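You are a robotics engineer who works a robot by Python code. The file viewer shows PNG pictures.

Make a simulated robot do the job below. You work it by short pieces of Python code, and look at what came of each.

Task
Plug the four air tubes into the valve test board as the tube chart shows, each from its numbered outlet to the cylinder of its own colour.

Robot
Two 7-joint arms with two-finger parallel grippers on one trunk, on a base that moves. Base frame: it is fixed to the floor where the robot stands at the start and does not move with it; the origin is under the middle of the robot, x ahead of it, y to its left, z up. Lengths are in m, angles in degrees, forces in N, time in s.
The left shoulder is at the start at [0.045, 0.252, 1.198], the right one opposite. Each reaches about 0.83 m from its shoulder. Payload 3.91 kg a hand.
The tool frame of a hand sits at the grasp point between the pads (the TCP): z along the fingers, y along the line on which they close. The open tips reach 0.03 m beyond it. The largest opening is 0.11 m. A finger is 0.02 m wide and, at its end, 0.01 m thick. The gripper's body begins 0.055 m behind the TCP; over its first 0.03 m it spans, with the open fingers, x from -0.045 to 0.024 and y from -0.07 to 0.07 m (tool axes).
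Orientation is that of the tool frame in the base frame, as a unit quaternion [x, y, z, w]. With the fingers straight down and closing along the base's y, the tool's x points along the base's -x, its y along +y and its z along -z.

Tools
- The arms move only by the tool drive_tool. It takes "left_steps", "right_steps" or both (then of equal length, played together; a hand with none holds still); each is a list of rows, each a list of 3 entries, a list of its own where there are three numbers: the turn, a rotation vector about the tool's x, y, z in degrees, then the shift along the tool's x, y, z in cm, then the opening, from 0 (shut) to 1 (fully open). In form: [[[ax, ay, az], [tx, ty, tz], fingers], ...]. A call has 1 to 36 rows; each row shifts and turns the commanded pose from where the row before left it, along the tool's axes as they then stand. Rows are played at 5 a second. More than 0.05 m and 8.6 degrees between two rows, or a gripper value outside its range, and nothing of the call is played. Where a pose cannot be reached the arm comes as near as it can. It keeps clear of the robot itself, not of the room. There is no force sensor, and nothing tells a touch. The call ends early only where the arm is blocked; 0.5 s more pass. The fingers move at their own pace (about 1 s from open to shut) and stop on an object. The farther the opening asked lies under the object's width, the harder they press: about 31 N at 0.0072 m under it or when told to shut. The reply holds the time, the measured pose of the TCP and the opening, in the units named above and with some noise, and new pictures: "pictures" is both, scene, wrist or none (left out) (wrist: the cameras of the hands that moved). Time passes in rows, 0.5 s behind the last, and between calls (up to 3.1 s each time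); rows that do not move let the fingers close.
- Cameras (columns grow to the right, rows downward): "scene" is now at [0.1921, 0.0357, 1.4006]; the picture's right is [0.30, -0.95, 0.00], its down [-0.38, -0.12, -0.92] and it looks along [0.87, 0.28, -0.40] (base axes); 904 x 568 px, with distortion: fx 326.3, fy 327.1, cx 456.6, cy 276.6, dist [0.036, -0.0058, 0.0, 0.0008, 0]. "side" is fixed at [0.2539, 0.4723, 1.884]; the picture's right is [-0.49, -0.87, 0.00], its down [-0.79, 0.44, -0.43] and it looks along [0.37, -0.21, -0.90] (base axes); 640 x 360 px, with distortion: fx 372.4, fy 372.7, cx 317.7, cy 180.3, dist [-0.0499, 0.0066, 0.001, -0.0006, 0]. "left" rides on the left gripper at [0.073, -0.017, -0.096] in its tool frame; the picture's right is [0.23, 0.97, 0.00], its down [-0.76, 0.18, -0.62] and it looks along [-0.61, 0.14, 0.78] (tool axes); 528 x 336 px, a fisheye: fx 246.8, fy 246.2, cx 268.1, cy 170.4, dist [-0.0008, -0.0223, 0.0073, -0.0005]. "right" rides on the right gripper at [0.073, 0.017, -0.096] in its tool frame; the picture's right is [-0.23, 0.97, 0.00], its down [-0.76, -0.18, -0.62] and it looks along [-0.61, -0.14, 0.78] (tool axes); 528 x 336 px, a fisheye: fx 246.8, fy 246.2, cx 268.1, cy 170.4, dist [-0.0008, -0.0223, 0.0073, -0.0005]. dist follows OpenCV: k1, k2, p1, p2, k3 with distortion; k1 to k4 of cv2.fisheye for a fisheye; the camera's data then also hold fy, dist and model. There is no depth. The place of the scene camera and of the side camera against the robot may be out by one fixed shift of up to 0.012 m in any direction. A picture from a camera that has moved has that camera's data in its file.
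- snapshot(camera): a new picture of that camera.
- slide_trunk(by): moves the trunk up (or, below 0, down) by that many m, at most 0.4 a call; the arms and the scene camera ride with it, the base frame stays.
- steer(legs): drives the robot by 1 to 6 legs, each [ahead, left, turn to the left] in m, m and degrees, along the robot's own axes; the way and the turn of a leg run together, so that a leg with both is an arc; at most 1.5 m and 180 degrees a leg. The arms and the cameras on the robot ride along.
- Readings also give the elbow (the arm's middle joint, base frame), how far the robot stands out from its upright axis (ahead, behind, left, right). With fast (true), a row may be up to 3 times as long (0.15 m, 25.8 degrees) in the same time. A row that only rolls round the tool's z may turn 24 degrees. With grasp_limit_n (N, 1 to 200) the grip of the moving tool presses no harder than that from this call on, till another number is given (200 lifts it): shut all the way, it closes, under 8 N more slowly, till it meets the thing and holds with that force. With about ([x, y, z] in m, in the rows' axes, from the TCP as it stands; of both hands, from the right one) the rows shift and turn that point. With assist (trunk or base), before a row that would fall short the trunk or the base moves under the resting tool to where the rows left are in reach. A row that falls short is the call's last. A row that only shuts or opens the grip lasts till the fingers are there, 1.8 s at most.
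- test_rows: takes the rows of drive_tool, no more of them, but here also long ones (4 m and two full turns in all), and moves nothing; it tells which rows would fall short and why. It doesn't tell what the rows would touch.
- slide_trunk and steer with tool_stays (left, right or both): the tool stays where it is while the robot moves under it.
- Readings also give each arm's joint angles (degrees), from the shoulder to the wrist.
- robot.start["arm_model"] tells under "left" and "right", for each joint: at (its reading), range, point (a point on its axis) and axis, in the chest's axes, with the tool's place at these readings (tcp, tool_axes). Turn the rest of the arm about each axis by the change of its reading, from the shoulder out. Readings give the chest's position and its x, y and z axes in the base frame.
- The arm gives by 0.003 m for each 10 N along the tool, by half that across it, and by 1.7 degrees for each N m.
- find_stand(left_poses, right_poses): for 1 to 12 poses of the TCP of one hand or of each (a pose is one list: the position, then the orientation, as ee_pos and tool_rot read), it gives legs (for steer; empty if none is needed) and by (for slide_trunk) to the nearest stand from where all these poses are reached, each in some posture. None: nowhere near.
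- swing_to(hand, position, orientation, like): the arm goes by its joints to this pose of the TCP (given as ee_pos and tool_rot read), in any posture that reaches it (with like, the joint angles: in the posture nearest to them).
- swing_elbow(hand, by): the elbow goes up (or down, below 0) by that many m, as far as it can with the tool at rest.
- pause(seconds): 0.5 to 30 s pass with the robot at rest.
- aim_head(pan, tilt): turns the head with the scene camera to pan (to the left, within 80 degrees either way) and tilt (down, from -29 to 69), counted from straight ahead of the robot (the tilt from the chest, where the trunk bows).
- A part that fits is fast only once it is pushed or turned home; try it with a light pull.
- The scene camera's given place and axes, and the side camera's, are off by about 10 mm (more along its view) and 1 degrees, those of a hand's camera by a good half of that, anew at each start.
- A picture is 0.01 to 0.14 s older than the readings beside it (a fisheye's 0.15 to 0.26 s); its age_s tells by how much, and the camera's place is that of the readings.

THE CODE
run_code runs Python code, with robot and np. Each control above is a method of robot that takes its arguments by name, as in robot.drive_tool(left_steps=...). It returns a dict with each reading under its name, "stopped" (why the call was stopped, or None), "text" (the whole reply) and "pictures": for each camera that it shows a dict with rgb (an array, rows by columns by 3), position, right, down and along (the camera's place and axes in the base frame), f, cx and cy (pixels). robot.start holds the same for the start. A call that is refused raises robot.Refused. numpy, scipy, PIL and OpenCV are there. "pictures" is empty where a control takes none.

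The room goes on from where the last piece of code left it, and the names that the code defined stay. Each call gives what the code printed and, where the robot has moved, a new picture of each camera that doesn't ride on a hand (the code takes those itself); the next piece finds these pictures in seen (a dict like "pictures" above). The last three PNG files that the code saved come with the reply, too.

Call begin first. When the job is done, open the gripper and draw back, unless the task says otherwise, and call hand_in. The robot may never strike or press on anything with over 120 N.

Request:
begin()

```text
The code runs in /workdir/runs/start0.
time: 0.0
left_ee_pos: [0.2531, 0.2643, 1.3202]
left_tool_rot: [0.0, 1.0, 0.0, 0.0]
left_width: 0.1098
left_joint angles: [5.2, 124.0, 67.0, 119.3, -34.9, 107.0, -116.6]
left_elbow: [0.1102, 0.5136, 1.3975]
right_ee_pos: [0.295, 0.0513, 1.3204]
right_tool_rot: [0.0, 1.0, 0.0, 0.001]
right_width: 0.1099
right_joint angles: [139.0, -0.7, -63.1, 88.0, 121.1, -114.0, 102.6]
right_elbow: [0.3295, -0.2181, 1.3727]
trunk travel left (down, up): [-0.455, 0.06]
robot x, y, heading: [0.0001, -0.0008, 0.2]
stands out: [0.401, 0.28, 0.586, 0.317]
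chest position: [0.0252, 0.0002, 1.2039]
chest axes: [[0.9404, 0.0, -0.3401], [0.0, 1.0, 0.0], [0.3401, 0.0, 0.9404]]
head pan, tilt: [17.7, 23.7]
at 0 s; pictures: scene, side
```

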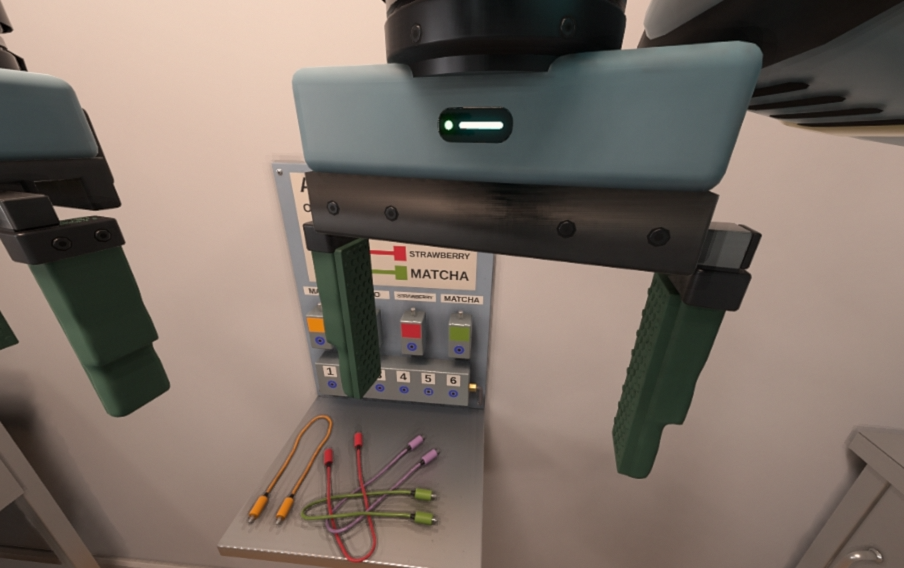

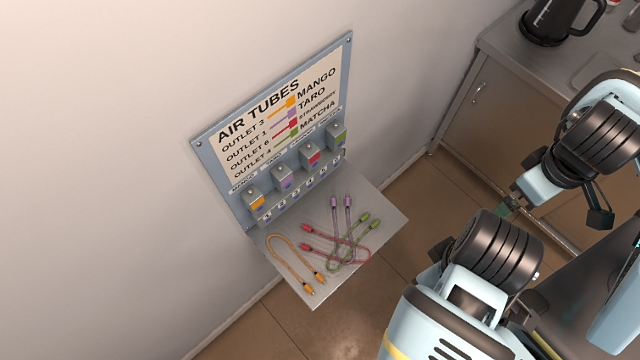

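```python
import numpy as np, cv2
from PIL import Image
print(robot.start.keys())
for k,v in robot.start.items():
    if k not in('pictures','text'): print(k,v)
for k,p in robot.start['pictures'].items():
    print(k,{a:b for a,b in p.items() if a!='rgb'})
im=Image.fromarray(robot.start['pictures']['side']['rgb']).crop((170,20,430,320)).resize((1040,1200),Image.LANCZOS); im.save('a.png')
import os; print(os.getcwd(), os.listdir('.'))
```

```text
dict_keys(['stopped', 'text', 'time', 'left_ee_pos', 'left_tool_rot', 'left_width', 'left_joint angles', 'left_elbow', 'right_ee_pos', 'right_tool_rot', 'right_width', 'right_joint angles', 'right_elbow', 'trunk travel left (down, up)', 'robot x, y, heading', 'stands out', 'chest position', 'chest axes', 'head pan, tilt', 'pictures', 'arm_model'])
stopped None
time 0.0
left_ee_pos [0.2531, 0.2643, 1.3202]
left_tool_rot [0.0, 1.0, 0.0, 0.0]
left_width 0.1098
left_joint angles [5.2, 124.0, 67.0, 119.3, -34.9, 107.0, -116.6]
left_elbow [0.1102, 0.5136, 1.3975]
right_ee_pos [0.295, 0.0513, 1.3204]
right_tool_rot [0.0, 1.0, 0.0, 0.001]
right_width 0.1099
right_joint angles [139.0, -0.7, -63.1, 88.0, 121.1, -114.0, 102.6]
right_elbow [0.3295, -0.2181, 1.3727]
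trunk travel left (down, up) [-0.455, 0.06]
robot x, y, heading [0.0001, -0.0008, 0.2]
stands out [0.401, 0.28, 0.586, 0.317]
chest position [0.0252, 0.0002, 1.2039]
chest axes [[0.9404, 0.0, -0.3401], [0.0, 1.0, 0.0], [0.3401, 0.0, 0.9404]]
head pan, tilt [17.7, 23.7]
arm_model {'left': {'at': [5.17, 123.96, 67.04, 119.35, -34.89, 107.0, -116.57], 'range': [[-66.0, 170.0], [-23.0, 147.0], [-147.0, 147.0], [2.0, 144.0], [-164.0, 164.0], [-115.0, 115.0], [-172.0, 172.0]], 'point': [[0.02, 0.182, 0.0], [0.02, 0.252, 0.0], [0.015, 0.3348, 0.0555], [0.0128, 0.5126, 0.209], [0.046, 0.4427, 0.2766], [0.1094, 0.2641, 0.3646], [0.1281, 0.2641, 0.3129]], 'axis': [[0.0, -1.0, 0.0], [0.9959, 0.0, 0.0901], [0.0503, -0.8294, -0.5563], [0.9462, 0.2179, -0.2392], [-0.3033, 0.8548, -0.421], [0.8406, 0.4481, 0.3042], [-0.3404, 0.0004, 0.9403]], 'slides': [False, False, False, False, False, False, False], 'tcp': [0.1741, 0.2641, 0.186], 'tool_axes': [[-0.9403, -0.0009, -0.3404], [-0.0007, 1.0, -0.0007], [0.3404, -0.0004, -0.9403]]}, 'right': {'at': [138.98, -0.73, -63.06, 87.97, 121.05, -114.03, 102.57], 'range': [[-66.0, 170.0], [-23.0, 147.0], [-147.0, 147.0], [2.0, 144.0], [-164.0, 164.0], [-115.0, 115.0], [-172.0, 172.0]], 'point': [[0.02, -0.182, 0.0], [0.02, -0.252, 0.0], [0.0855, -0.2507, 0.0753], [0.2279, -0.221, 0.2597], [0.2159, -0.134, 0.313], [0.1479, 0.0522, 0.3789], [0.1666, 0.0523, 0.3272]], 'axis': [[0.0, -1.0, 0.0], [0.7545, 0.0, -0.6563], [0.6562, 0.0127, 0.7545], [-0.6689, -0.453, 0.5894], [-0.3258, 0.8913, 0.3152], [0.9174, 0.2176, 0.3331], [0.3412, 0.0003, -0.94]], 'slides': [False, False, False, False, False, False, False], 'tcp': [0.2127, 0.0523, 0.2003], 'tool_axes': [[-0.94, 0.0001, -0.3412], [0.0, 1.0, 0.0003], [0.3412, 0.0003, -0.94]]}}
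scene {'position': array([0.1921, 0.0357, 1.4006]), 'right': array([ 0.3046, -0.9525,  0.    ]), 'down': array([-0.3829, -0.1225, -0.9156]), 'along': array([ 0.8721,  0.2789, -0.402 ]), 'f': 326.3, 'cx': 456.6, 'cy': 276.6, 'fy': 327.1, 'dist': array([ 0.036 , -0.0058,  0.    ,  0.0008,  0.    ]), 'model': 'radial', 'age_s': 0.025}
right {'position': array([0.2214, 0.0693, 1.417 ]), 'right': array([0.2279, 0.9737, 0.    ]), 'down': array([ 0.761 , -0.1781,  0.6239]), 'along': array([ 0.6075, -0.1422, -0.7816]), 'f': 246.8, 'cx': 268.1, 'cy': 170.4, 'fy': 246.2, 'dist': array([-0.0008, -0.0223,  0.0073, -0.0005]), 'model': 'fisheye', 'age_s': 0.191}
left {'position': array([0.1803, 0.248 , 1.4163]), 'right': array([-2.278e-01,  9.737e-01, -3.000e-04]), 'down': array([0.7619, 0.1784, 0.6226]), 'along': array([ 0.6064,  0.1415, -0.7825]), 'f': 246.8, 'cx': 268.1, 'cy': 170.4, 'fy': 246.2, 'dist': array([-0.0008, -0.0223,  0.0073, -0.0005]), 'model': 'fisheye', 'age_s': 0.227}
side {'position': array([0.2539, 0.4723, 1.884 ]), 'right': array([-0.4873, -0.8732,  0.    ]), 'down': array([-0.7887,  0.4402, -0.4292]), 'along': array([ 0.3748, -0.2092, -0.9032]), 'f': 372.4, 'cx': 317.7, 'cy': 180.3, 'fy': 372.7, 'dist': array([-0.0499,  0.0066,  0.001 , -0.0006,  0.    ]), 'model': 'radial', 'age_s': 0.054}
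/workdir/runs/start0 ['now.json', '.link', '.new', 'a.png', '.mark', '.shown', 'printed.txt', 'pics']
at 0 s; pictures: a.png
```

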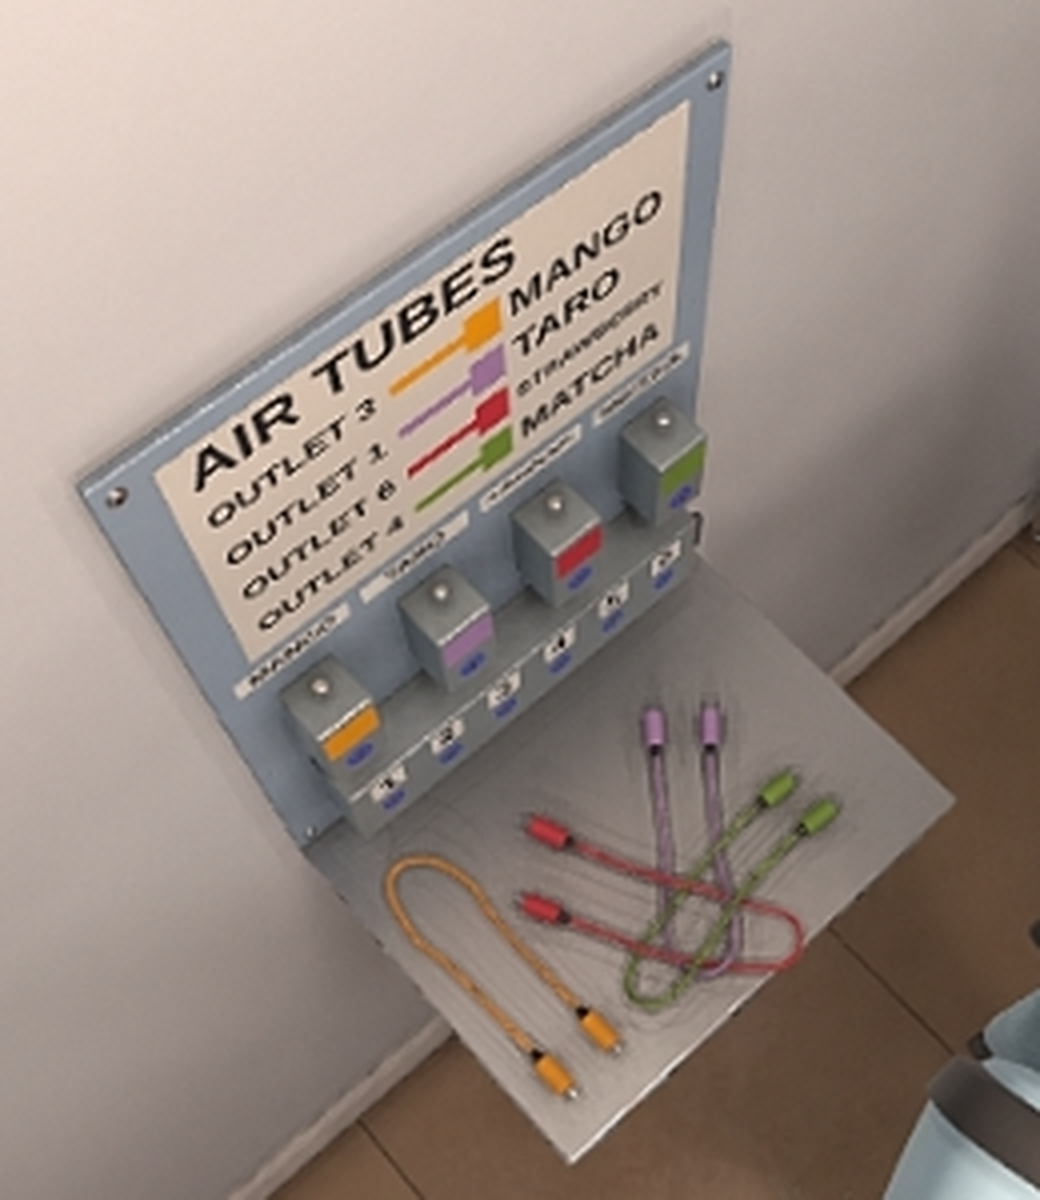

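```python
from scipy.spatial.transform import Rotation as Rot
def Kof(p): return np.array([[p['f'],0,p['cx']],[0,p.get('fy',p['f']),p['cy']],[0,0,1.]])
def Rcam(p):
    M=np.array([p['right'],p['down'],p['along']],float).T
    u,s,vt=np.linalg.svd(M); return u@vt
def ray(p,uv):
    uv=np.array(uv,float).reshape(-1,1,2)
    if p['model']=='fisheye': n=cv2.fisheye.undistortPoints(uv,Kof(p),np.array(p['dist'],float))
    else: n=cv2.undistortPointsIter(uv,Kof(p),np.array(p['dist'],float),None,None,(3,50,1e-9))
    n=n.reshape(-1,2); d=np.c_[n,np.ones(len(n))]@Rcam(p).T
    d/=np.linalg.norm(d,axis=1)[:,None]
    return d[0] if len(d)==1 else d
def proj(p,X):
    X=np.array(X,float).reshape(-1,3); c=(X-p['position'])@Rcam(p)
    if p['model']=='fisheye':
        r=np.hypot(c[:,0],c[:,1])+1e-12; th=np.arctan2(r,c[:,2]); k=p['dist']
        td=th*(1+k[0]*th**2+k[1]*th**4+k[2]*th**6+k[3]*th**8)
        uv=np.c_[p['f']*td*c[:,0]/r+p['cx'],p['fy']*td*c[:,1]/r+p['cy']]
    else: uv=cv2.projectPoints(c,np.zeros(3),np.zeros(3),Kof(p),np.array(p['dist'],float))[0].reshape(-1,2)
    return uv[0] if len(uv)==1 else uv
def tri(obs):
    A=np.zeros((3,3));b=np.zeros(3)
    for p,uv in obs:
        d=ray(p,uv);M=np.eye(3)-np.outer(d,d);A+=M;b+=M@p['position']
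    X=np.linalg.solve(A,b)
    return X,[np.round(proj(p,X)-uv,1) for p,uv in obs]
def onplane(p,uv,n,d0):
    d=ray(p,uv);n=np.array(n,float);t=(d0-n@p['position'])/(d@n)
    return p['position']+(t[...,None]*d if d.ndim>1 else t*d)
def onz(p,uv,z): return onplane(p,uv,[0,0,1],z)
def crop(p,box,s,name,grid=False):
    rgb=p['rgb'] if isinstance(p,dict) else p
    im=Image.fromarray(rgb).crop(box); im=im.resize((int(im.width*s),int(im.height*s)),Image.LANCZOS)
    if name: im.save(name)
    return im
np.set_printoptions(precision=4,suppress=True,linewidth=150)
S=robot.start['pictures']
def sd(u,v): return (170+u/4-0.375,20+v/4-0.375)
for n,a,b in [('o6',(453,393),sd(665,579)),('o1',(332,384),sd(393,800)),('cg',(459,350),sd(682,497)),('co',(319,340),sd(359,755)),('or1',(258,507),sd(553,1075)),('or2',(285,508),sd(598,1030)),('g1',(424,494),sd(777,788)),('g2',(424,518),sd(820,816)),('corner',(219,547),sd(573,1157))]:
    print(n,tri([(S['scene'],a),(S['side'],b)]))
Image.fromarray(np.vstack([S['left']['rgb'],S['right']['rgb']])).save('a.png')
```

```text
o6 (array([0.6584, 0.1883, 0.9439]), [array([ 1.9, -1.7]), array([-0.3,  1.7])])
o1 (array([0.6066, 0.4276, 0.943 ]), [array([ 0.6, -0.5]), array([-0. ,  0.5])])
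cg (array([0.663 , 0.178 , 1.0424]), [array([ 1.9, -1.6]), array([-0.5,  1.7])])
co (array([0.6046, 0.4375, 1.0455]), [array([ 0.2, -0.2]), array([-0. ,  0.2])])
or1 (array([0.4069, 0.4161, 0.8848]), [array([ 0.5, -0.5]), array([0.1, 0.3])])
or2 (array([0.4176, 0.3763, 0.885 ]), [array([ 0.8, -0.8]), array([0.1, 0.5])])
g1 (array([0.5007, 0.1846, 0.8853]), [array([ 2.1, -2.5]), array([-0. ,  1.6])])
g2 (array([0.4673, 0.1703, 0.8891]), [array([ 2.2, -2.9]), array([0. , 1.6])])
corner (array([0.3554, 0.4294, 0.8766]), [array([ 1.3, -1.3]), array([0.2, 0.6])])
at 0 s; pictures: a.png
```

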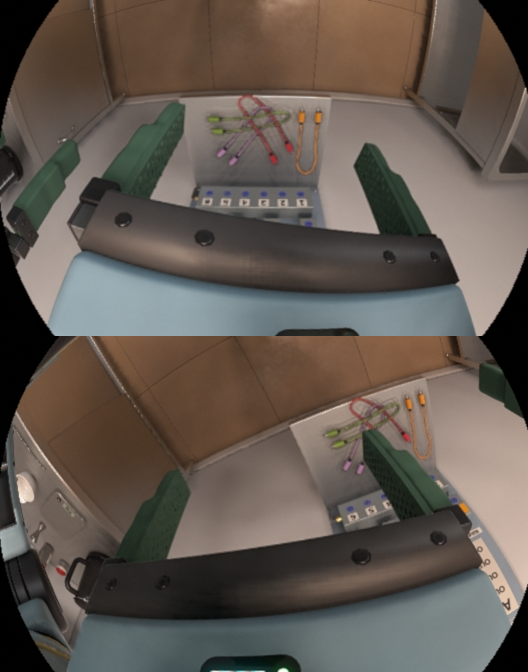

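```python
last=dict(robot.start)
def upd(r):
    global last
    for k,v in r.items():
        if k not in('pictures',): last[k]=v
    return r
def meas(h,r=None):
    r=r or last
    return np.array(r[h+'_ee_pos'],float),Rot.from_quat(r[h+'_tool_rot'])
cmd={h:meas(h) for h in('left','right')}
grip={'left':1.0,'right':1.0}
def mkrows(p0,R0,p1,R1,g,n):
    rows=[];dr=(R0.inv()*R1).as_rotvec();Rp=R0;pp=p0
    for i in range(1,n+1):
        s=i/n;R=R0*Rot.from_rotvec(dr*s);p=p0+(p1-p0)*s
        rows.append([list(map(float,np.degrees((Rp.inv()*R).as_rotvec()))),list(map(float,100*Rp.inv().apply(p-pp))),float(g)])
        Rp=R;pp=p
    return rows
def nrows(p0,R0,p1,R1,step,astep):
    return max(1,int(np.ceil(max(np.linalg.norm(p1-p0)/step,np.degrees((R0.inv()*R1).magnitude())/astep))))
def show(r):
    print('stopped:',r['stopped'])
    for h in('left','right'):
        print(h,r[h+'_ee_pos'],r[h+'_tool_rot'],'w',r[h+'_width'],'q',r[h+'_joint angles'],'el',r[h+'_elbow'])
p0,R0=cmd['right']; 
rows=mkrows(p0,R0,np.array([0.27,-0.2,1.2]),R0,1,10)
print(robot.test_rows(right_steps=rows)['text'])
p0,R0=cmd['left']; 
rowsl=mkrows(p0,R0,np.array([0.2,0.42,1.2]),R0,1,10)
print(robot.test_rows(left_steps=rowsl)['text'])
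r=upd(robot.drive_tool(right_steps=rows,left_steps=rowsl)); print(r['text'])
r=upd(robot.aim_head(pan=25,tilt=38))
```

```text
every row is in reach
every row is in reach
time: 2.8
left_ee_pos: [0.2006, 0.4194, 1.199]
left_tool_rot: [0.001, 1.0, -0.001, 0.001]
left_width: 0.1098
left_joint angles: [83.3, 112.8, -24.9, 135.4, -52.6, 108.7, -145.0]
left_elbow: [-0.0456, 0.5651, 1.272]
right_ee_pos: [0.2689, -0.1991, 1.2011]
right_tool_rot: [0.0, 1.0, 0.002, 0.002]
right_width: 0.1099
right_joint angles: [131.3, 50.6, -68.0, 135.0, 127.8, -105.4, 92.4]
right_elbow: [0.2559, -0.4931, 1.293]
left joints allow a turn about the tool's z of: [30.0, -340.0]
right joints allow a turn about the tool's z of: [90.0, -270.0]
trunk travel left (down, up): [-0.455, 0.06]
robot x, y, heading: [-0.0, -0.0009, 0.2]
stands out: [0.341, 0.28, 0.642, 0.564]
chest position: [0.0265, -0.0004, 1.2028]
chest axes: [[0.9392, 0.0, -0.3434], [0.0, 1.0, 0.0001], [0.3434, -0.0001, 0.9392]]
head pan, tilt: [17.7, 23.7]
at 4 s; pictures: scene, side
```

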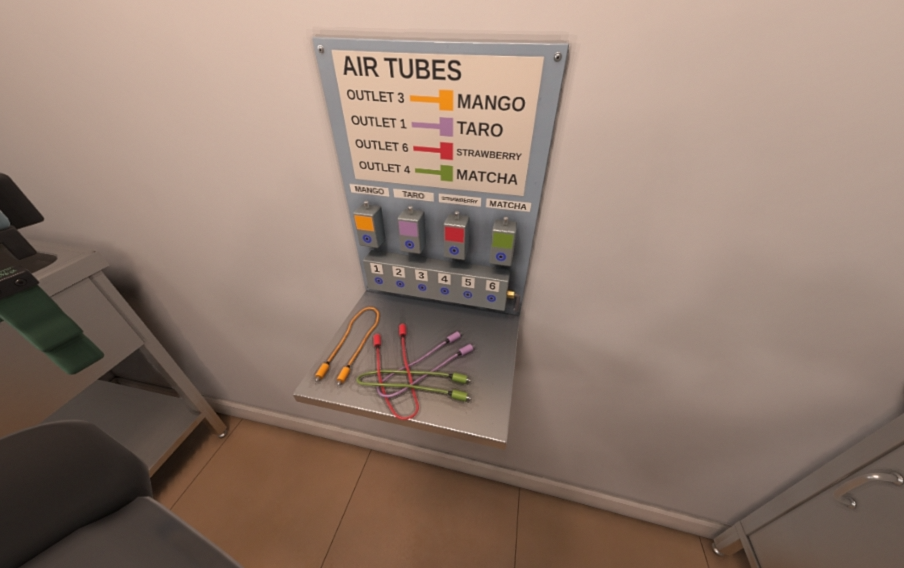

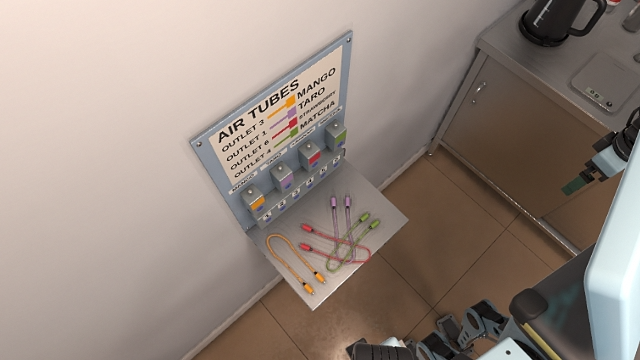

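```python
sc0=seen['scene']
crop(sc0,(280,170,560,450),4,'c.png')
r=upd(robot.aim_head(pan=70,tilt=45)); pl=r['pictures']['scene']; Image.fromarray(pl['rgb']).save('a.png')
r=upd(robot.aim_head(pan=-50,tilt=45)); pr=r['pictures']['scene']; Image.fromarray(pr['rgb']).save('b.png')
r=upd(robot.aim_head(pan=15,tilt=60))
print(onz(sc0,(222,436),0),onz(sc0,(715,552),0),onz(sc0,(294,396),0.875),onz(sc0,(507,436),0.875),onz(sc0,(520,316),0.875),onz(sc0,(366,291),0.875))
```

```text
[0.3912 1.218  0.    ] [ 0.8174 -0.5769  0.    ] [0.3485 0.4236 0.875 ] [0.4337 0.0796 0.875 ] [0.6897 0.133  0.875 ] [0.618  0.4824 0.875 ]
at 10 s; pictures: scene, side, c.png, a.png, b.png
```

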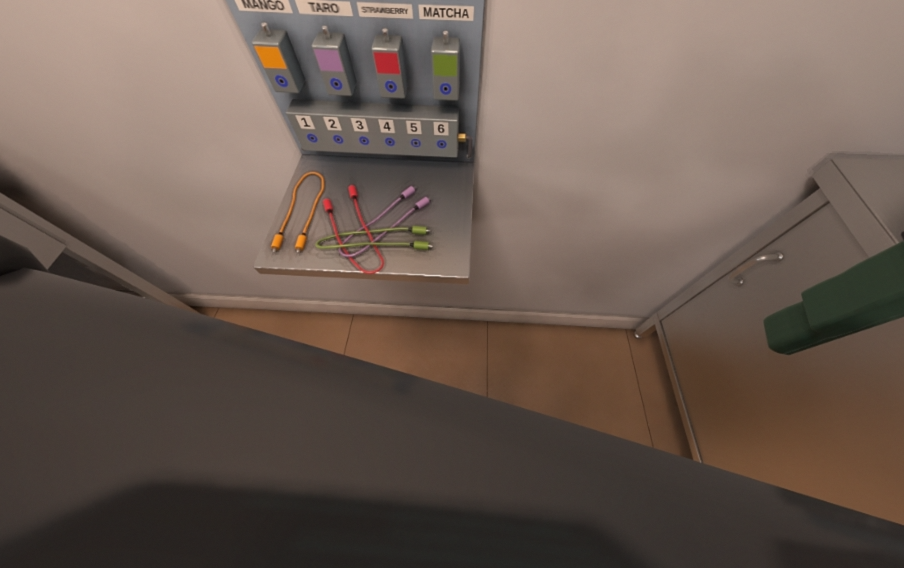

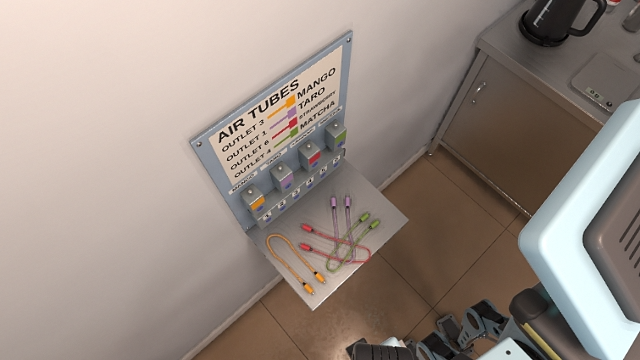

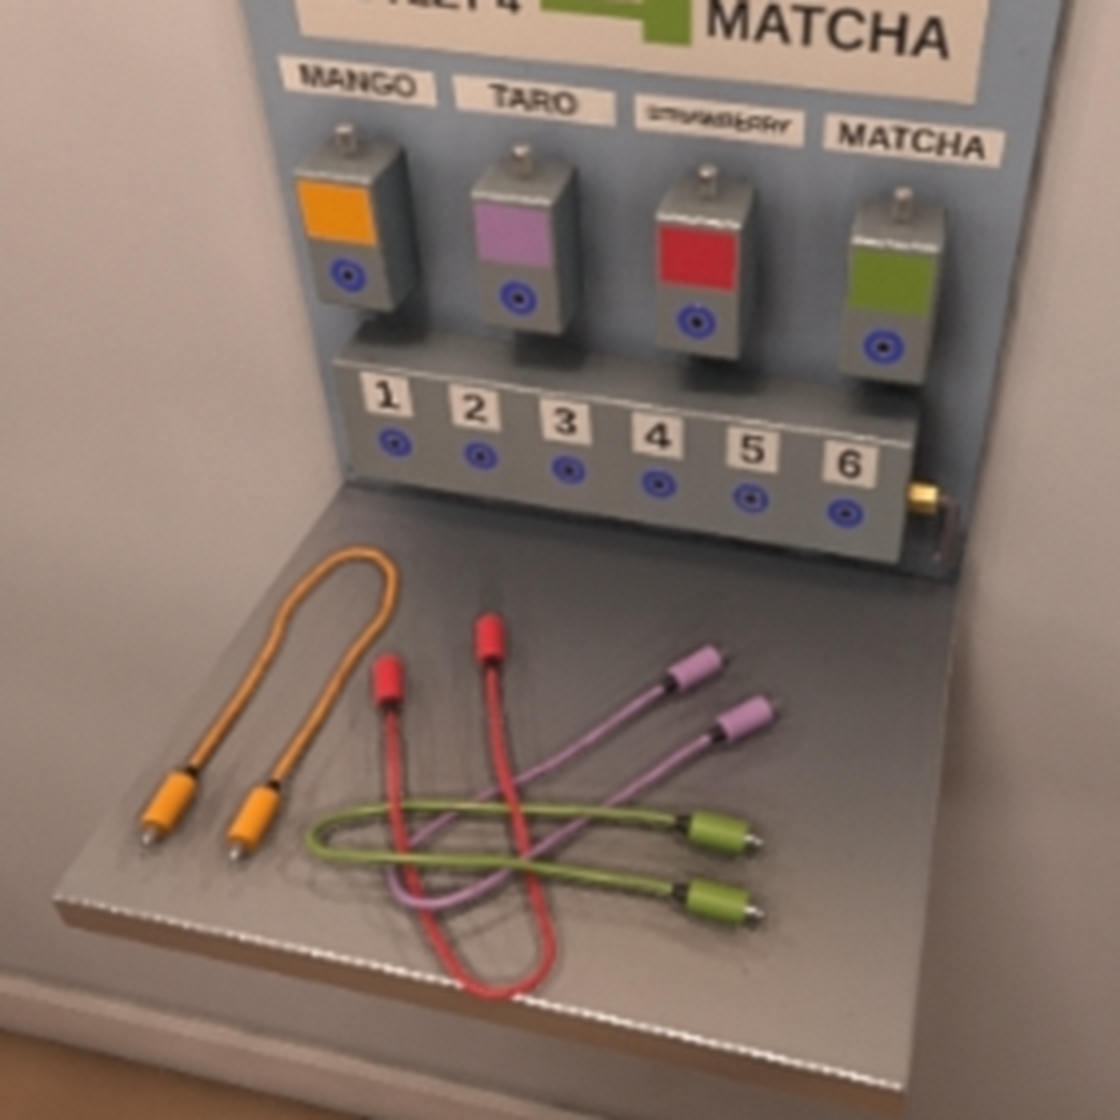

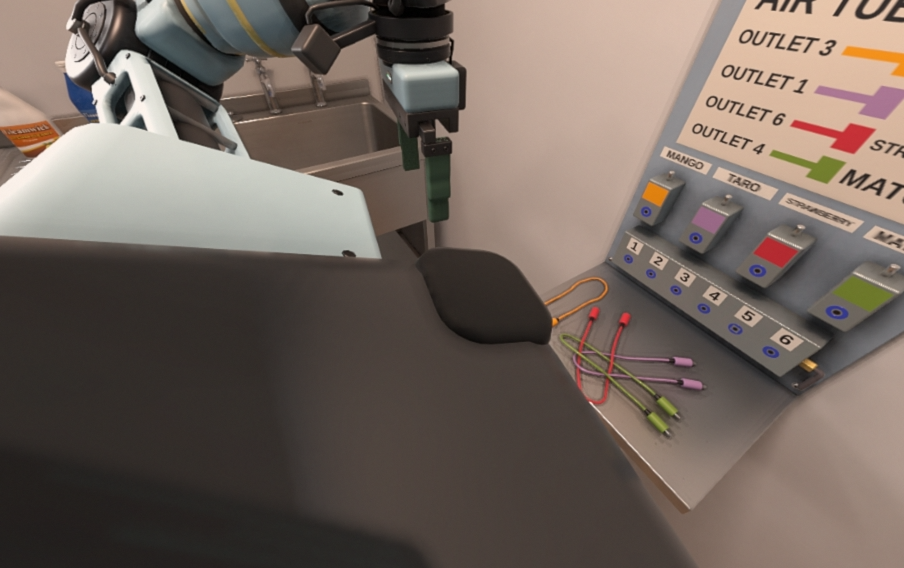

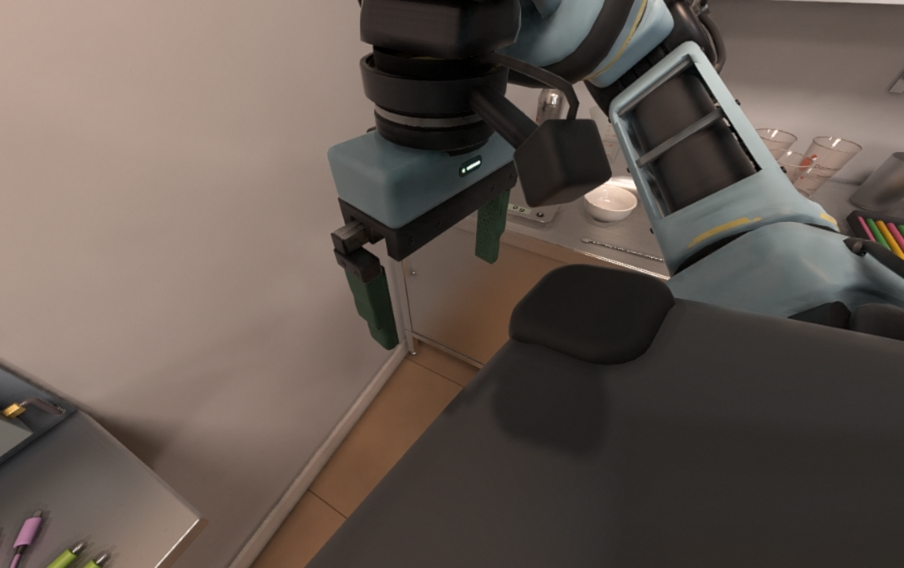

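```python
r=upd(robot.steer(legs=[[-0.03,0.15,0],[0,0,12.8]])); print(r['text'])
r=upd(robot.aim_head(pan=0,tilt=42))
AM=robot.start['arm_model']
def fk(h,q,r=None,full=False):
    r=r or last; m=AM[h]
    R=Rot.identity(); t=np.zeros(3); pts=[]
    for i in range(7):
        a=np.array(m['axis'][i]);a=a/np.linalg.norm(a);p=np.array(m['point'][i])
        pts.append(R.apply(p)+t)
        Ri=Rot.from_rotvec(a*np.radians(q[i]-m['at'][i])); ti=p-Ri.apply(p)
        t=R.apply(ti)+t; R=R*Ri
    C=Rot.from_matrix(np.array(r['chest axes']).T); c=np.array(r['chest position'])
    P=C.apply(R.apply(m['tcp'])+t)+c; RR=C*R*Rot.from_matrix(np.array(m['tool_axes']).T)
    if full: return P,RR,C.apply(np.array(pts))+c
    return P,RR
for h in('left','right'):
    P,RR=fk(h,last[h+'_joint angles']); print(P,RR.as_quat(),meas(h)[0],meas(h)[1].as_quat())
```

```text
time: 12.6
left_ee_pos: [0.0736, 0.6064, 1.1993]
left_tool_rot: [-0.114, 0.993, 0.0, -0.001]
left_width: 0.1098
left_joint angles: [83.3, 112.7, -24.9, 135.3, -52.7, 108.7, -145.1]
left_elbow: [-0.1996, 0.6897, 1.273]
right_ee_pos: [0.2775, 0.0192, 1.2015]
right_tool_rot: [-0.113, 0.994, 0.0, 0.001]
right_width: 0.1099
right_joint angles: [131.3, 50.5, -68.1, 134.9, 127.8, -105.5, 92.5]
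right_elbow: [0.3321, -0.2703, 1.2907]
trunk travel left (down, up): [-0.453, 0.061]
robot x, y, heading: [-0.0254, 0.1469, 12.9]
stands out: [0.343, 0.28, 0.642, 0.564]
chest position: [-0.0044, 0.1571, 1.2028]
chest axes: [[0.9153, 0.2099, -0.3437], [-0.2235, 0.9747, 0.0001], [0.335, 0.0767, 0.9391]]
head pan, tilt: [15.0, 60.0]
[0.0711 0.6059 1.199 ] [-0.1136  0.9935 -0.0003 -0.0007] [0.0732 0.6065 1.1993] [-0.1141  0.9935  0.     -0.001 ]
[0.2769 0.0173 1.2003] [-0.1129  0.9936 -0.0004  0.0006] [0.2774 0.0193 1.2016] [-0.113   0.9936  0.      0.002 ]
at 14 s; pictures: scene, side
```

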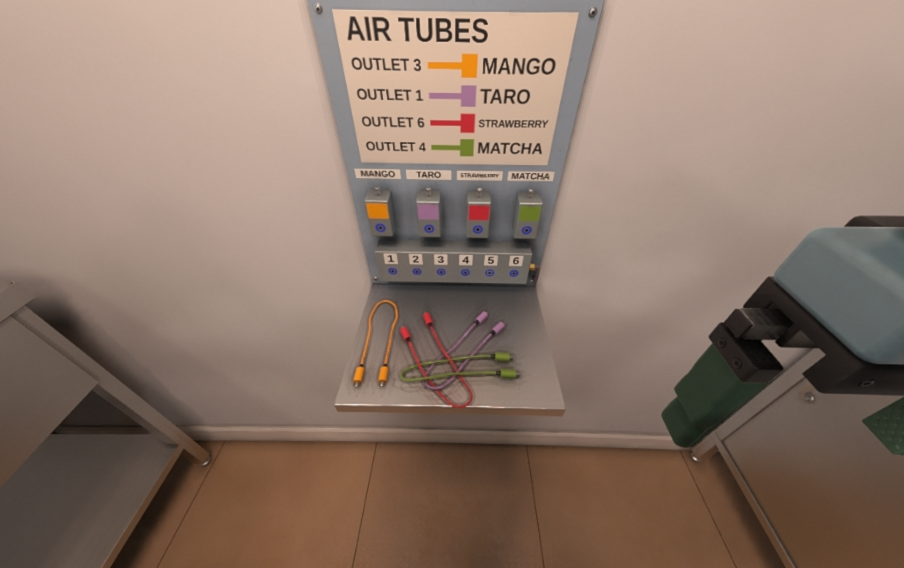

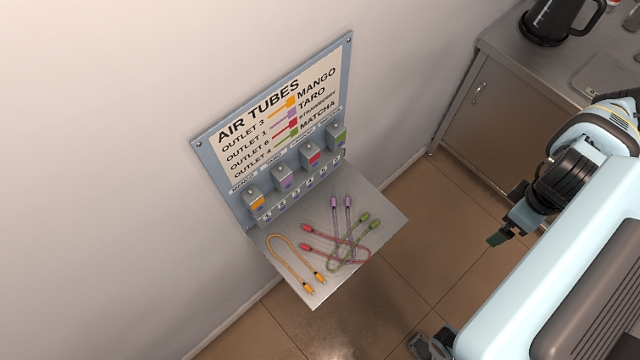

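```python
from scipy.optimize import least_squares
HD=13.0
RW=Rot.from_euler('z',HD,degrees=True); OW=np.array([0.632,0.308,0.0])   # work frame: origin under the board centre (port face), x into the wall
def W(x,y,z): return OW+RW.apply([x,y,z])
def toW(P): return RW.inv().apply(np.array(P)-OW)
R0=Rot.from_quat([0,1,0,0])
def Rg(yaw,tilt,roll=0):
    return RW*Rot.from_euler('z',yaw,degrees=True)*Rot.from_euler('y',-tilt,degrees=True)*R0*Rot.from_euler('z',roll,degrees=True)
def fkfast(h,q,C,c):
    m=AM[h]; R=np.eye(3);t=np.zeros(3);pts=[]
    for i in range(7):
        a=np.array(m['axis'][i]);a=a/np.linalg.norm(a);p=np.array(m['point'][i]);pts.append(R@p+t)
        Ri=cv2.Rodrigues(a*np.radians(q[i]-m['at'][i]))[0];t=R@(p-Ri@p)+t;R=R@Ri
    return C@(R@np.array(m['tcp'])+t)+c, C@R@np.array(m['tool_axes']).T, np.array(pts)@C.T+c
def ik(h,P,R,q0,dz=0,wm=0.003):
    C=np.array(last['chest axes']).T;c=np.array(last['chest position'])+[0,0,dz]
    rg=np.array(AM[h]['range']);mid=rg.mean(1);hw=(rg[:,1]-rg[:,0])/2;Rm=R.as_matrix()
    def f(q):
        p,RR,_=fkfast(h,q,C,c)
        return np.r_[(p-P)*10,cv2.Rodrigues(Rm.T@RR)[0].ravel()*2,wm*10*((q-mid)/hw)**3]
    s=least_squares(f,np.clip(q0,rg[:,0]+1,rg[:,1]-1),bounds=(rg[:,0],rg[:,1]),max_nfev=80)
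    p,RR,pts=fkfast(h,s.x,C,c)
    return s.x,np.linalg.norm(s.fun[:6]),np.min(hw-np.abs(s.x-mid)),pts
def iks(h,P,R,n=12,dz=0):
    rg=np.array(AM[h]['range']);out=[];rs=np.random.RandomState(0)
    for i in range(n):
        q,e,mg,pts=ik(h,P,R,rs.uniform(rg[:,0],rg[:,1]),dz)
        if e<0.02 and not any(np.abs(q-o[0]).max()<10 for o in out): out.append((q,e,mg,pts))
    return sorted(out,key=lambda o:-o[2])
print(toW(last['chest position']))
for h in('left','right'):
  for nm,P,R in[('port',W(-0.03,0,0.96),Rg(0,35)),('top',W(-0.03,0,1.06),Rg(0,35)),('pickR',W(-0.18,-0.08,0.9),Rg(-90,35)),('pickL',W(-0.18,0.08,0.9),Rg(90,35)),('down',W(-0.18,0.0,0.9),Rg(0,0))]:
    for o in iks(h,P,R)[:3]: print(h,nm,np.round(o[0]),round(o[2]),'elbow',toW(o[3][3]))
```

```text
[-0.6542 -0.0038  1.2028]
left port [ 98.   7. -85.  69.  45. -74.  67.] 30 elbow [-0.3084  0.2578  1.127 ]
left port [ 109.    6. -103.   69. -121.   64. -105.] 29 elbow [-0.3014  0.2542  1.1808]
left port [ 91.   6. -74.  69.  37. -78.  61.] 29 elbow [-0.3167  0.2516  1.0948]
left top [111.   8. -88.  71.  58. -78.  67.] 31 elbow [-0.3014  0.2622  1.2017]
left top [ 118.    7.  -99.   71. -113.   71. -110.] 30 elbow [-0.3039  0.2599  1.238 ]
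left pickR [ 84.  13. -76.  82.  80. -61. -29.] 36 elbow [-0.336   0.2955  1.0549]
left pickR [ 85.  13. -78.  81. -99.  60. 151.] 21 elbow [-0.3336  0.2967  1.0606]
left pickL [ 111.    0. -117.   73.  -92.   97.  -18.] 18 elbow [-0.3022  0.2229  1.1856]
left pickL [ 109.    1. -114.   73.   85. -100.  162.] 10 elbow [-0.3023  0.2282  1.1746]
left down [101.  10. -96.  80.  83. -81.  71.] 33 elbow [-0.3068  0.2768  1.1412]
left down [ 104.   10. -101.   80.  -94.   78. -109.] 33 elbow [-0.3043  0.2744  1.1572]
right port [ 98.   5. -85.  68.  45. -74.  67.] 28 elbow [-0.3087 -0.2576  1.1274]
right port [ 108.    5. -103.   68. -121.   64. -105.] 28 elbow [-0.302  -0.2539  1.18  ]
right top [111.   6. -88.  70.  58. -77.  67.] 29 elbow [-0.3017 -0.262   1.2017]
right top [ 118.    6.  -99.   70. -112.   71. -110.] 29 elbow [-0.3042 -0.2596  1.2375]
right pickR [ 110.   -1. -117.   71.  -92.   98.  -18.] 17 elbow [-0.3034 -0.2233  1.1833]
right pickR [ 108.   -0. -114.   71.   85. -100.  162.] 10 elbow [-0.3035 -0.2286  1.1727]
right pickL [ 84.  12. -77.  80.  80. -61. -29.] 35 elbow [-0.3351 -0.296   1.0558]
right pickL [ 85.  12. -79.  80. -99.  60. 151.] 21 elbow [-0.3324 -0.2972  1.0621]
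right down [101.   9. -96.  79.  83. -81.  71.] 32 elbow [-0.3069 -0.2768  1.1405]
right down [ 104.    8. -100.   79.  -94.   78. -109.] 31 elbow [-0.3045 -0.2744  1.1565]
at 14 s; pictures: none, as the robot has not moved
```

```python
def swing(h,P,R,like=None):
    kw={} if like is None else {'like':[float(x) for x in like]}
    r=upd(robot.swing_to(hand=h,position=[float(x) for x in P],orientation=[float(x) for x in R.as_quat()],**kw))
    cmd[h]=(np.array(P),R); return r
def err(h,r=None):
    p,R=meas(h,r); return np.round(RW.inv().apply(p-cmd[h][0])*1000,1),np.round(np.degrees(RW.inv().apply((R*cmd[h][1].inv()).as_rotvec())),2)
for h in cmd: cmd[h]=meas(h)
P=W(-0.28,0.12,1.10);R=Rg(0,30)
q,e,mg,pts=ik('left',P,R,[109,6,-103,69,-121,64,-105]);print(q,e,mg)
r=swing('left',P,R,q); show(r); print(err('left'))
r=robot.snapshot(camera='left'); print(r.keys()); crop(r['pictures']['left'],(0,0,528,336),2,'a.png')
```

```text
[ 131.0031   37.5864  -96.2486  135.653  -103.4677   87.0175  -81.1319] 0.0006056180194518899 8.346956363989335
stopped: None
left [0.3313, 0.3629, 1.1008] [-0.11, 0.96, 0.029, 0.256] w 0.1098 q [128.9, 37.7, -94.8, 135.7, -104.0, 88.1, -81.3] el [0.1787, 0.6433, 1.2898]
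right [0.2773, 0.0195, 1.2016] [-0.113, 0.994, 0.0, 0.002] w 0.1099 q [131.3, 50.7, -69.0, 135.1, 127.4, -104.9, 92.1] el [0.3347, -0.2706, 1.2954]
(array([-0.6,  1.1,  0.8]), array([-0.04,  0.14,  0.06]))
dict_keys(['stopped', 'text', 'taken', 'pictures'])
at 17 s; pictures: scene, side, a.png
```

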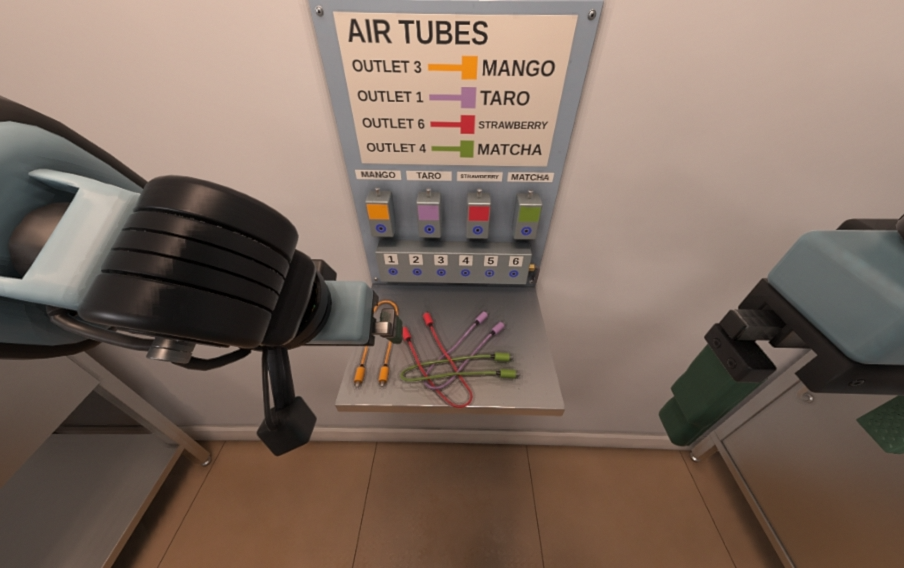

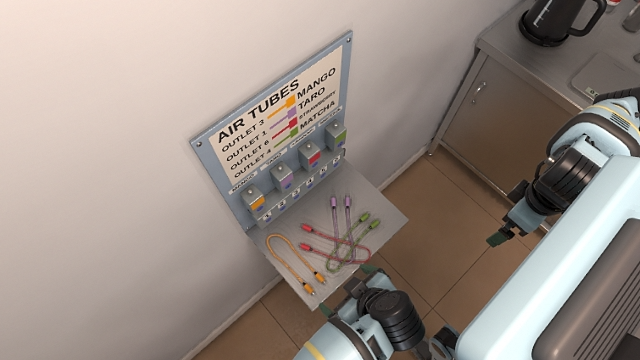

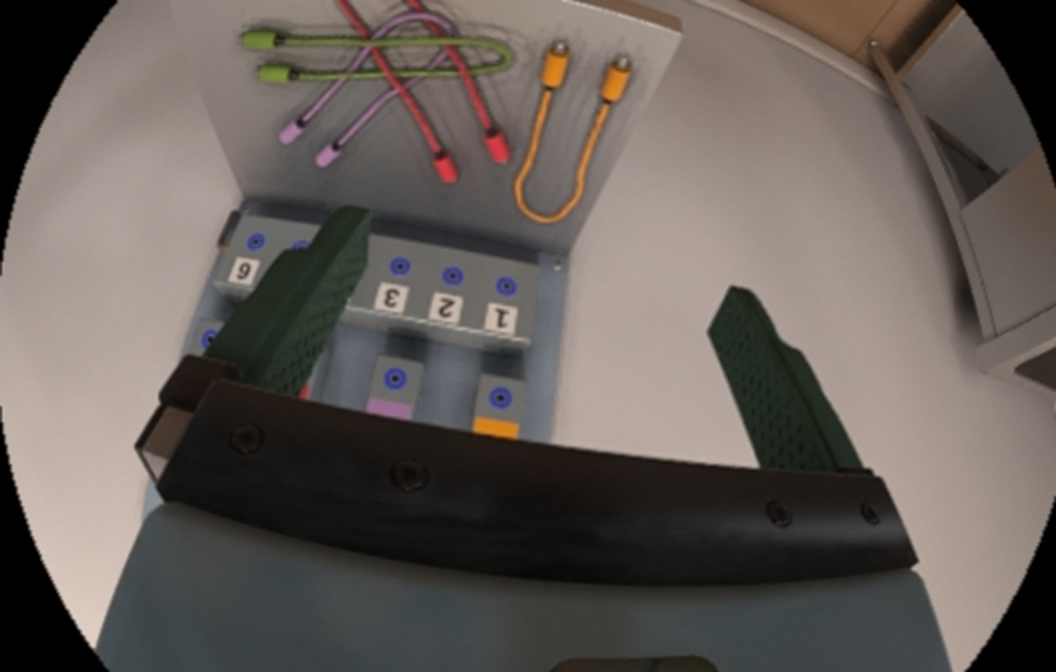

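```python
def go(h,P=None,R=None,g=None,step=0.025,astep=6,n=None,hold=0,**kw):
    p0,Rr=cmd[h]
    P=p0 if P is None else np.array(P,float); R=Rr if R is None else R
    if g is not None: grip[h]=g
    n=n or nrows(p0,Rr,P,R,step,astep)
    rows=mkrows(p0,Rr,P,R,grip[h],n)+[[[0,0,0],[0,0,0],float(grip[h])]]*hold
    while rows:
        r=upd(robot.drive_tool(**{h+'_steps':rows[:36]},**kw)); rows=rows[36:]
        if r['stopped']:
            print('STOPPED',r['stopped']); cmd[h]=meas(h); return r
    cmd[h]=(P,R)
    return r
def snap(h): return robot.snapshot(camera=h)['pictures'][h]
def up(p): return np.ascontiguousarray(p['rgb'][::-1,::-1])
def sheet(ims,cols,name,s=1):
    hh=max(i.shape[0] for i in ims);ww=max(i.shape[1] for i in ims)
    rows=(len(ims)+cols-1)//cols;o=np.zeros((rows*hh,cols*ww,3),np.uint8)
    for k,i in enumerate(ims): o[k//cols*hh:k//cols*hh+i.shape[0],k%cols*ww:k%cols*ww+i.shape[1]]=i
    im=Image.fromarray(o)
    if s!=1: im=im.resize((int(im.width*s),int(im.height*s)),Image.LANCZOS)
    im.save(name)
views={'left':[],'right':[]}
def view(h,P,R):
    r=go(h,P,R,hold=1); p=snap(h); views[h].append((p,meas(h),cmd[h])); print(err(h),np.round(last[h+'_joint angles']),r['stopped']); return p
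ims=[]
for P,R in [(W(-0.18,0.08,1.07),Rg(0,35)),(W(-0.12,0.10,1.05),Rg(0,35)),(W(-0.12,0.0,1.05),Rg(0,40)),(W(-0.12,-0.08,1.05),Rg(0,35)),(W(-0.12,0.02,1.02),Rg(-35,35)),(W(-0.14,0.0,1.12),Rg(0,50))]:
    ims.append(up(view('left',P,R)))
sheet(ims,2,'a.png')
```

```text
(array([-0.1,  1.8,  0.5]), array([ 0.05, -0.16,  0.15])) [ 125.   29. -100.  118. -116.   82.  -88.] None
(array([-0.1, -0.2, -0.6]), array([ 0.05, -0.16,  0.15])) [ 122.   30. -102.  107. -118.   75.  -97.] None
(array([-0.8,  0.8,  1. ]), array([0.3 , 0.07, 0.3 ])) [ 120.   13. -102.   98. -122.   78.  -88.] None
(array([-0. ,  0.6, -0.2]), array([-0.13, -0.14,  0.33])) [ 118.   -0.  -99.   82. -116.   79.  -92.] None
(array([ 1.3, -0.7,  0.2]), array([ 0.09, -0.26, -0.06])) [ 116.   26. -100.  100. -112.   56. -131.] None
(array([-0.3,  1.1,  0.8]), array([-0.11, -0.13,  0.26])) [ 124.   15.  -96.  107. -128.   86.  -85.] None
at 27 s; pictures: scene, side, a.png
```

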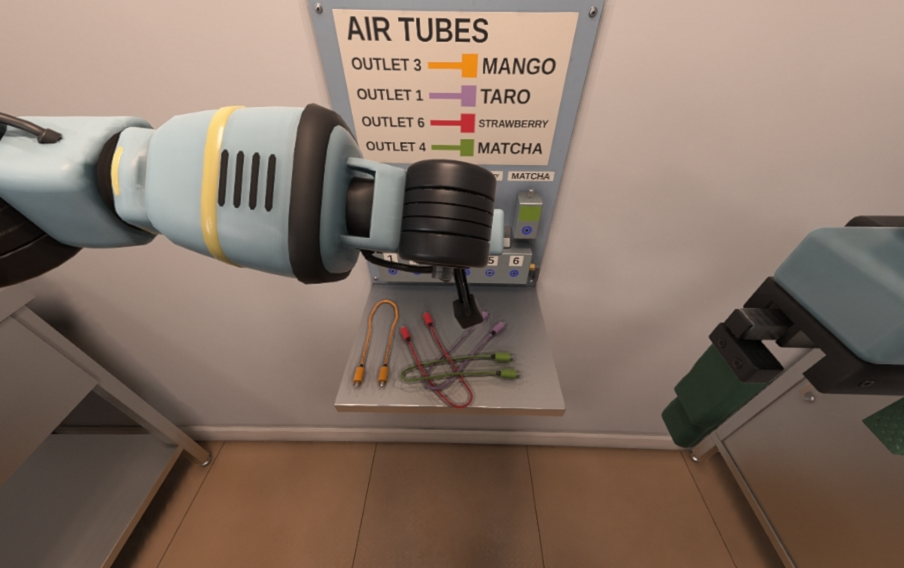

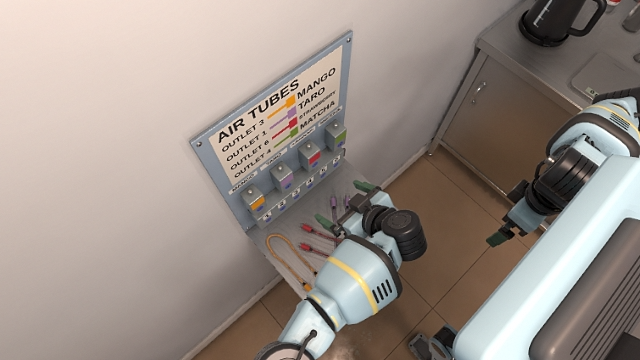

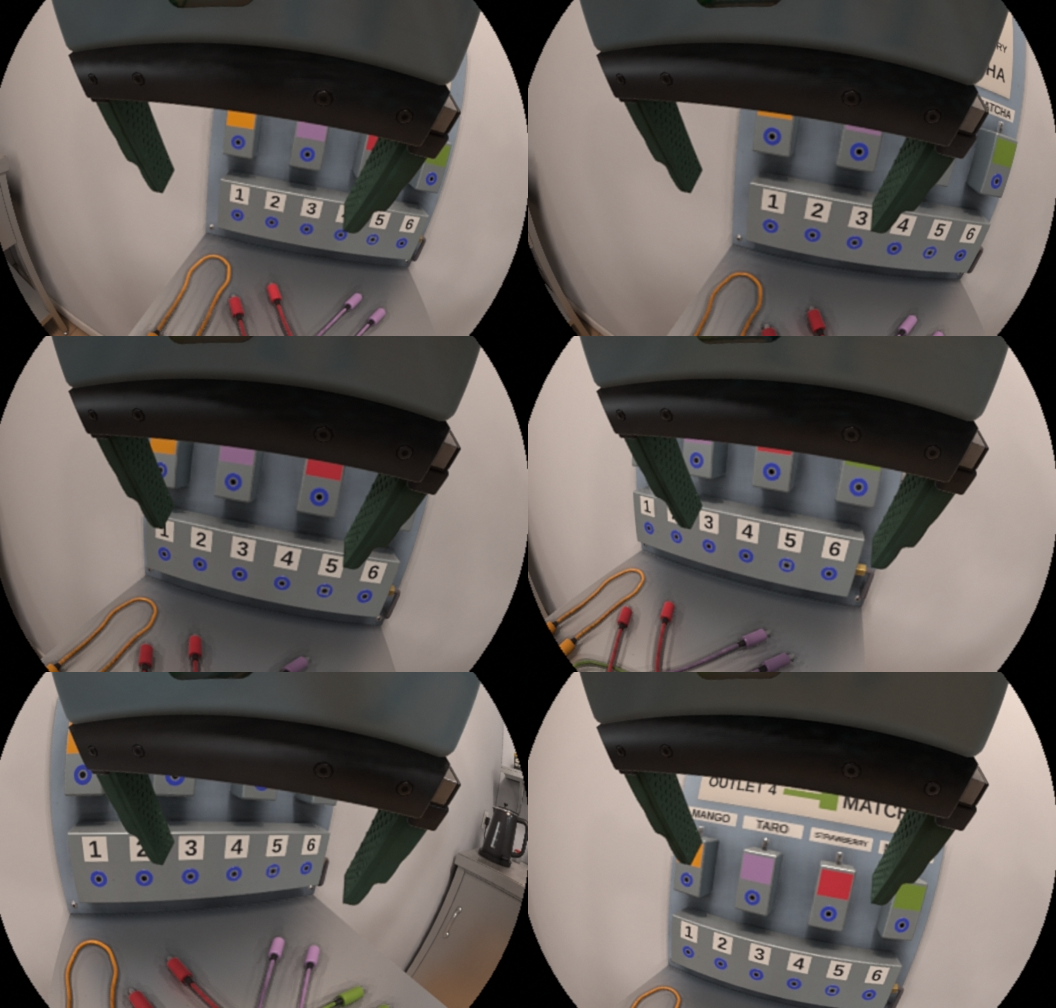

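```python
ims=[]
for P,R in [(W(-0.09,0.0,1.06),Rg(25,40)),(W(-0.09,0.05,1.0),Rg(20,35)),(W(-0.075,0.08,0.98),Rg(0,35)),(W(-0.075,-0.0,0.98),Rg(0,35)),(W(-0.075,-0.08,0.98),Rg(0,35)),(W(-0.075,-0.08,1.07),Rg(0,35)),(W(-0.075,0.08,1.07),Rg(0,35)),(W(-0.12,0.04,1.05),Rg(-20,45,40)),(W(-0.12,0.0,1.05),Rg(10,45,-40)),(W(-0.13,0.0,1.0),Rg(0,10))]:
    ims.append(up(view('left',P,R)))
sheet(ims,3,'a.png')
```

```text
(array([-2.3,  0.1, -1.8]), array([0.01, 0.17, 0.13])) [ 117.    4.  -97.   81. -121.   93.  -77.] None
(array([-0.3, -1.3, -0.8]), array([ 0.15, -0.22,  0.2 ])) [ 112.   13. -100.   88. -123.   85.  -81.] None
(array([-0.3, -0.3, -0.4]), array([ 0.07, -0.27,  0.04])) [ 111.   23. -102.   93. -125.   69. -100.] None
(array([-0.4,  0.4,  1.1]), array([-0.14, -0.25, -0.03])) [ 110.   11. -100.   84. -124.   72.  -98.] None
(array([-2.3,  0.5, -1.9]), array([-0.13, -0.14, -0.03])) [ 109.   -3. -100.   70. -123.   73.  -98.] None
(array([ 0.2, -0.9,  1.9]), array([-0.13, -0.14, -0.03])) [ 117.   -3.  -94.   70. -116.   78. -103.] None
(array([0.4, 0.5, 0.6]), array([-0.06, -0.15,  0.11])) [ 118.   24.  -95.   94. -117.   76. -106.] None
(array([-0.4,  0.8, -0.2]), array([ 0.24, -0.04,  0.18])) [ 121.   28. -104.  109. -129.   60. -143.] None
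(array([ 0.7,  0.7, -0.6]), array([ 0.19, -0.13,  0.14])) [ 106.   11.  -87.   97. -139.   97.  -48.] None
(array([-1. , -0. ,  1.2]), array([ 0.13, -0.06, -0.08])) [ 106.   10.  -85.   79. -104.   90. -111.] None
at 46 s; pictures: scene, side, a.png
```

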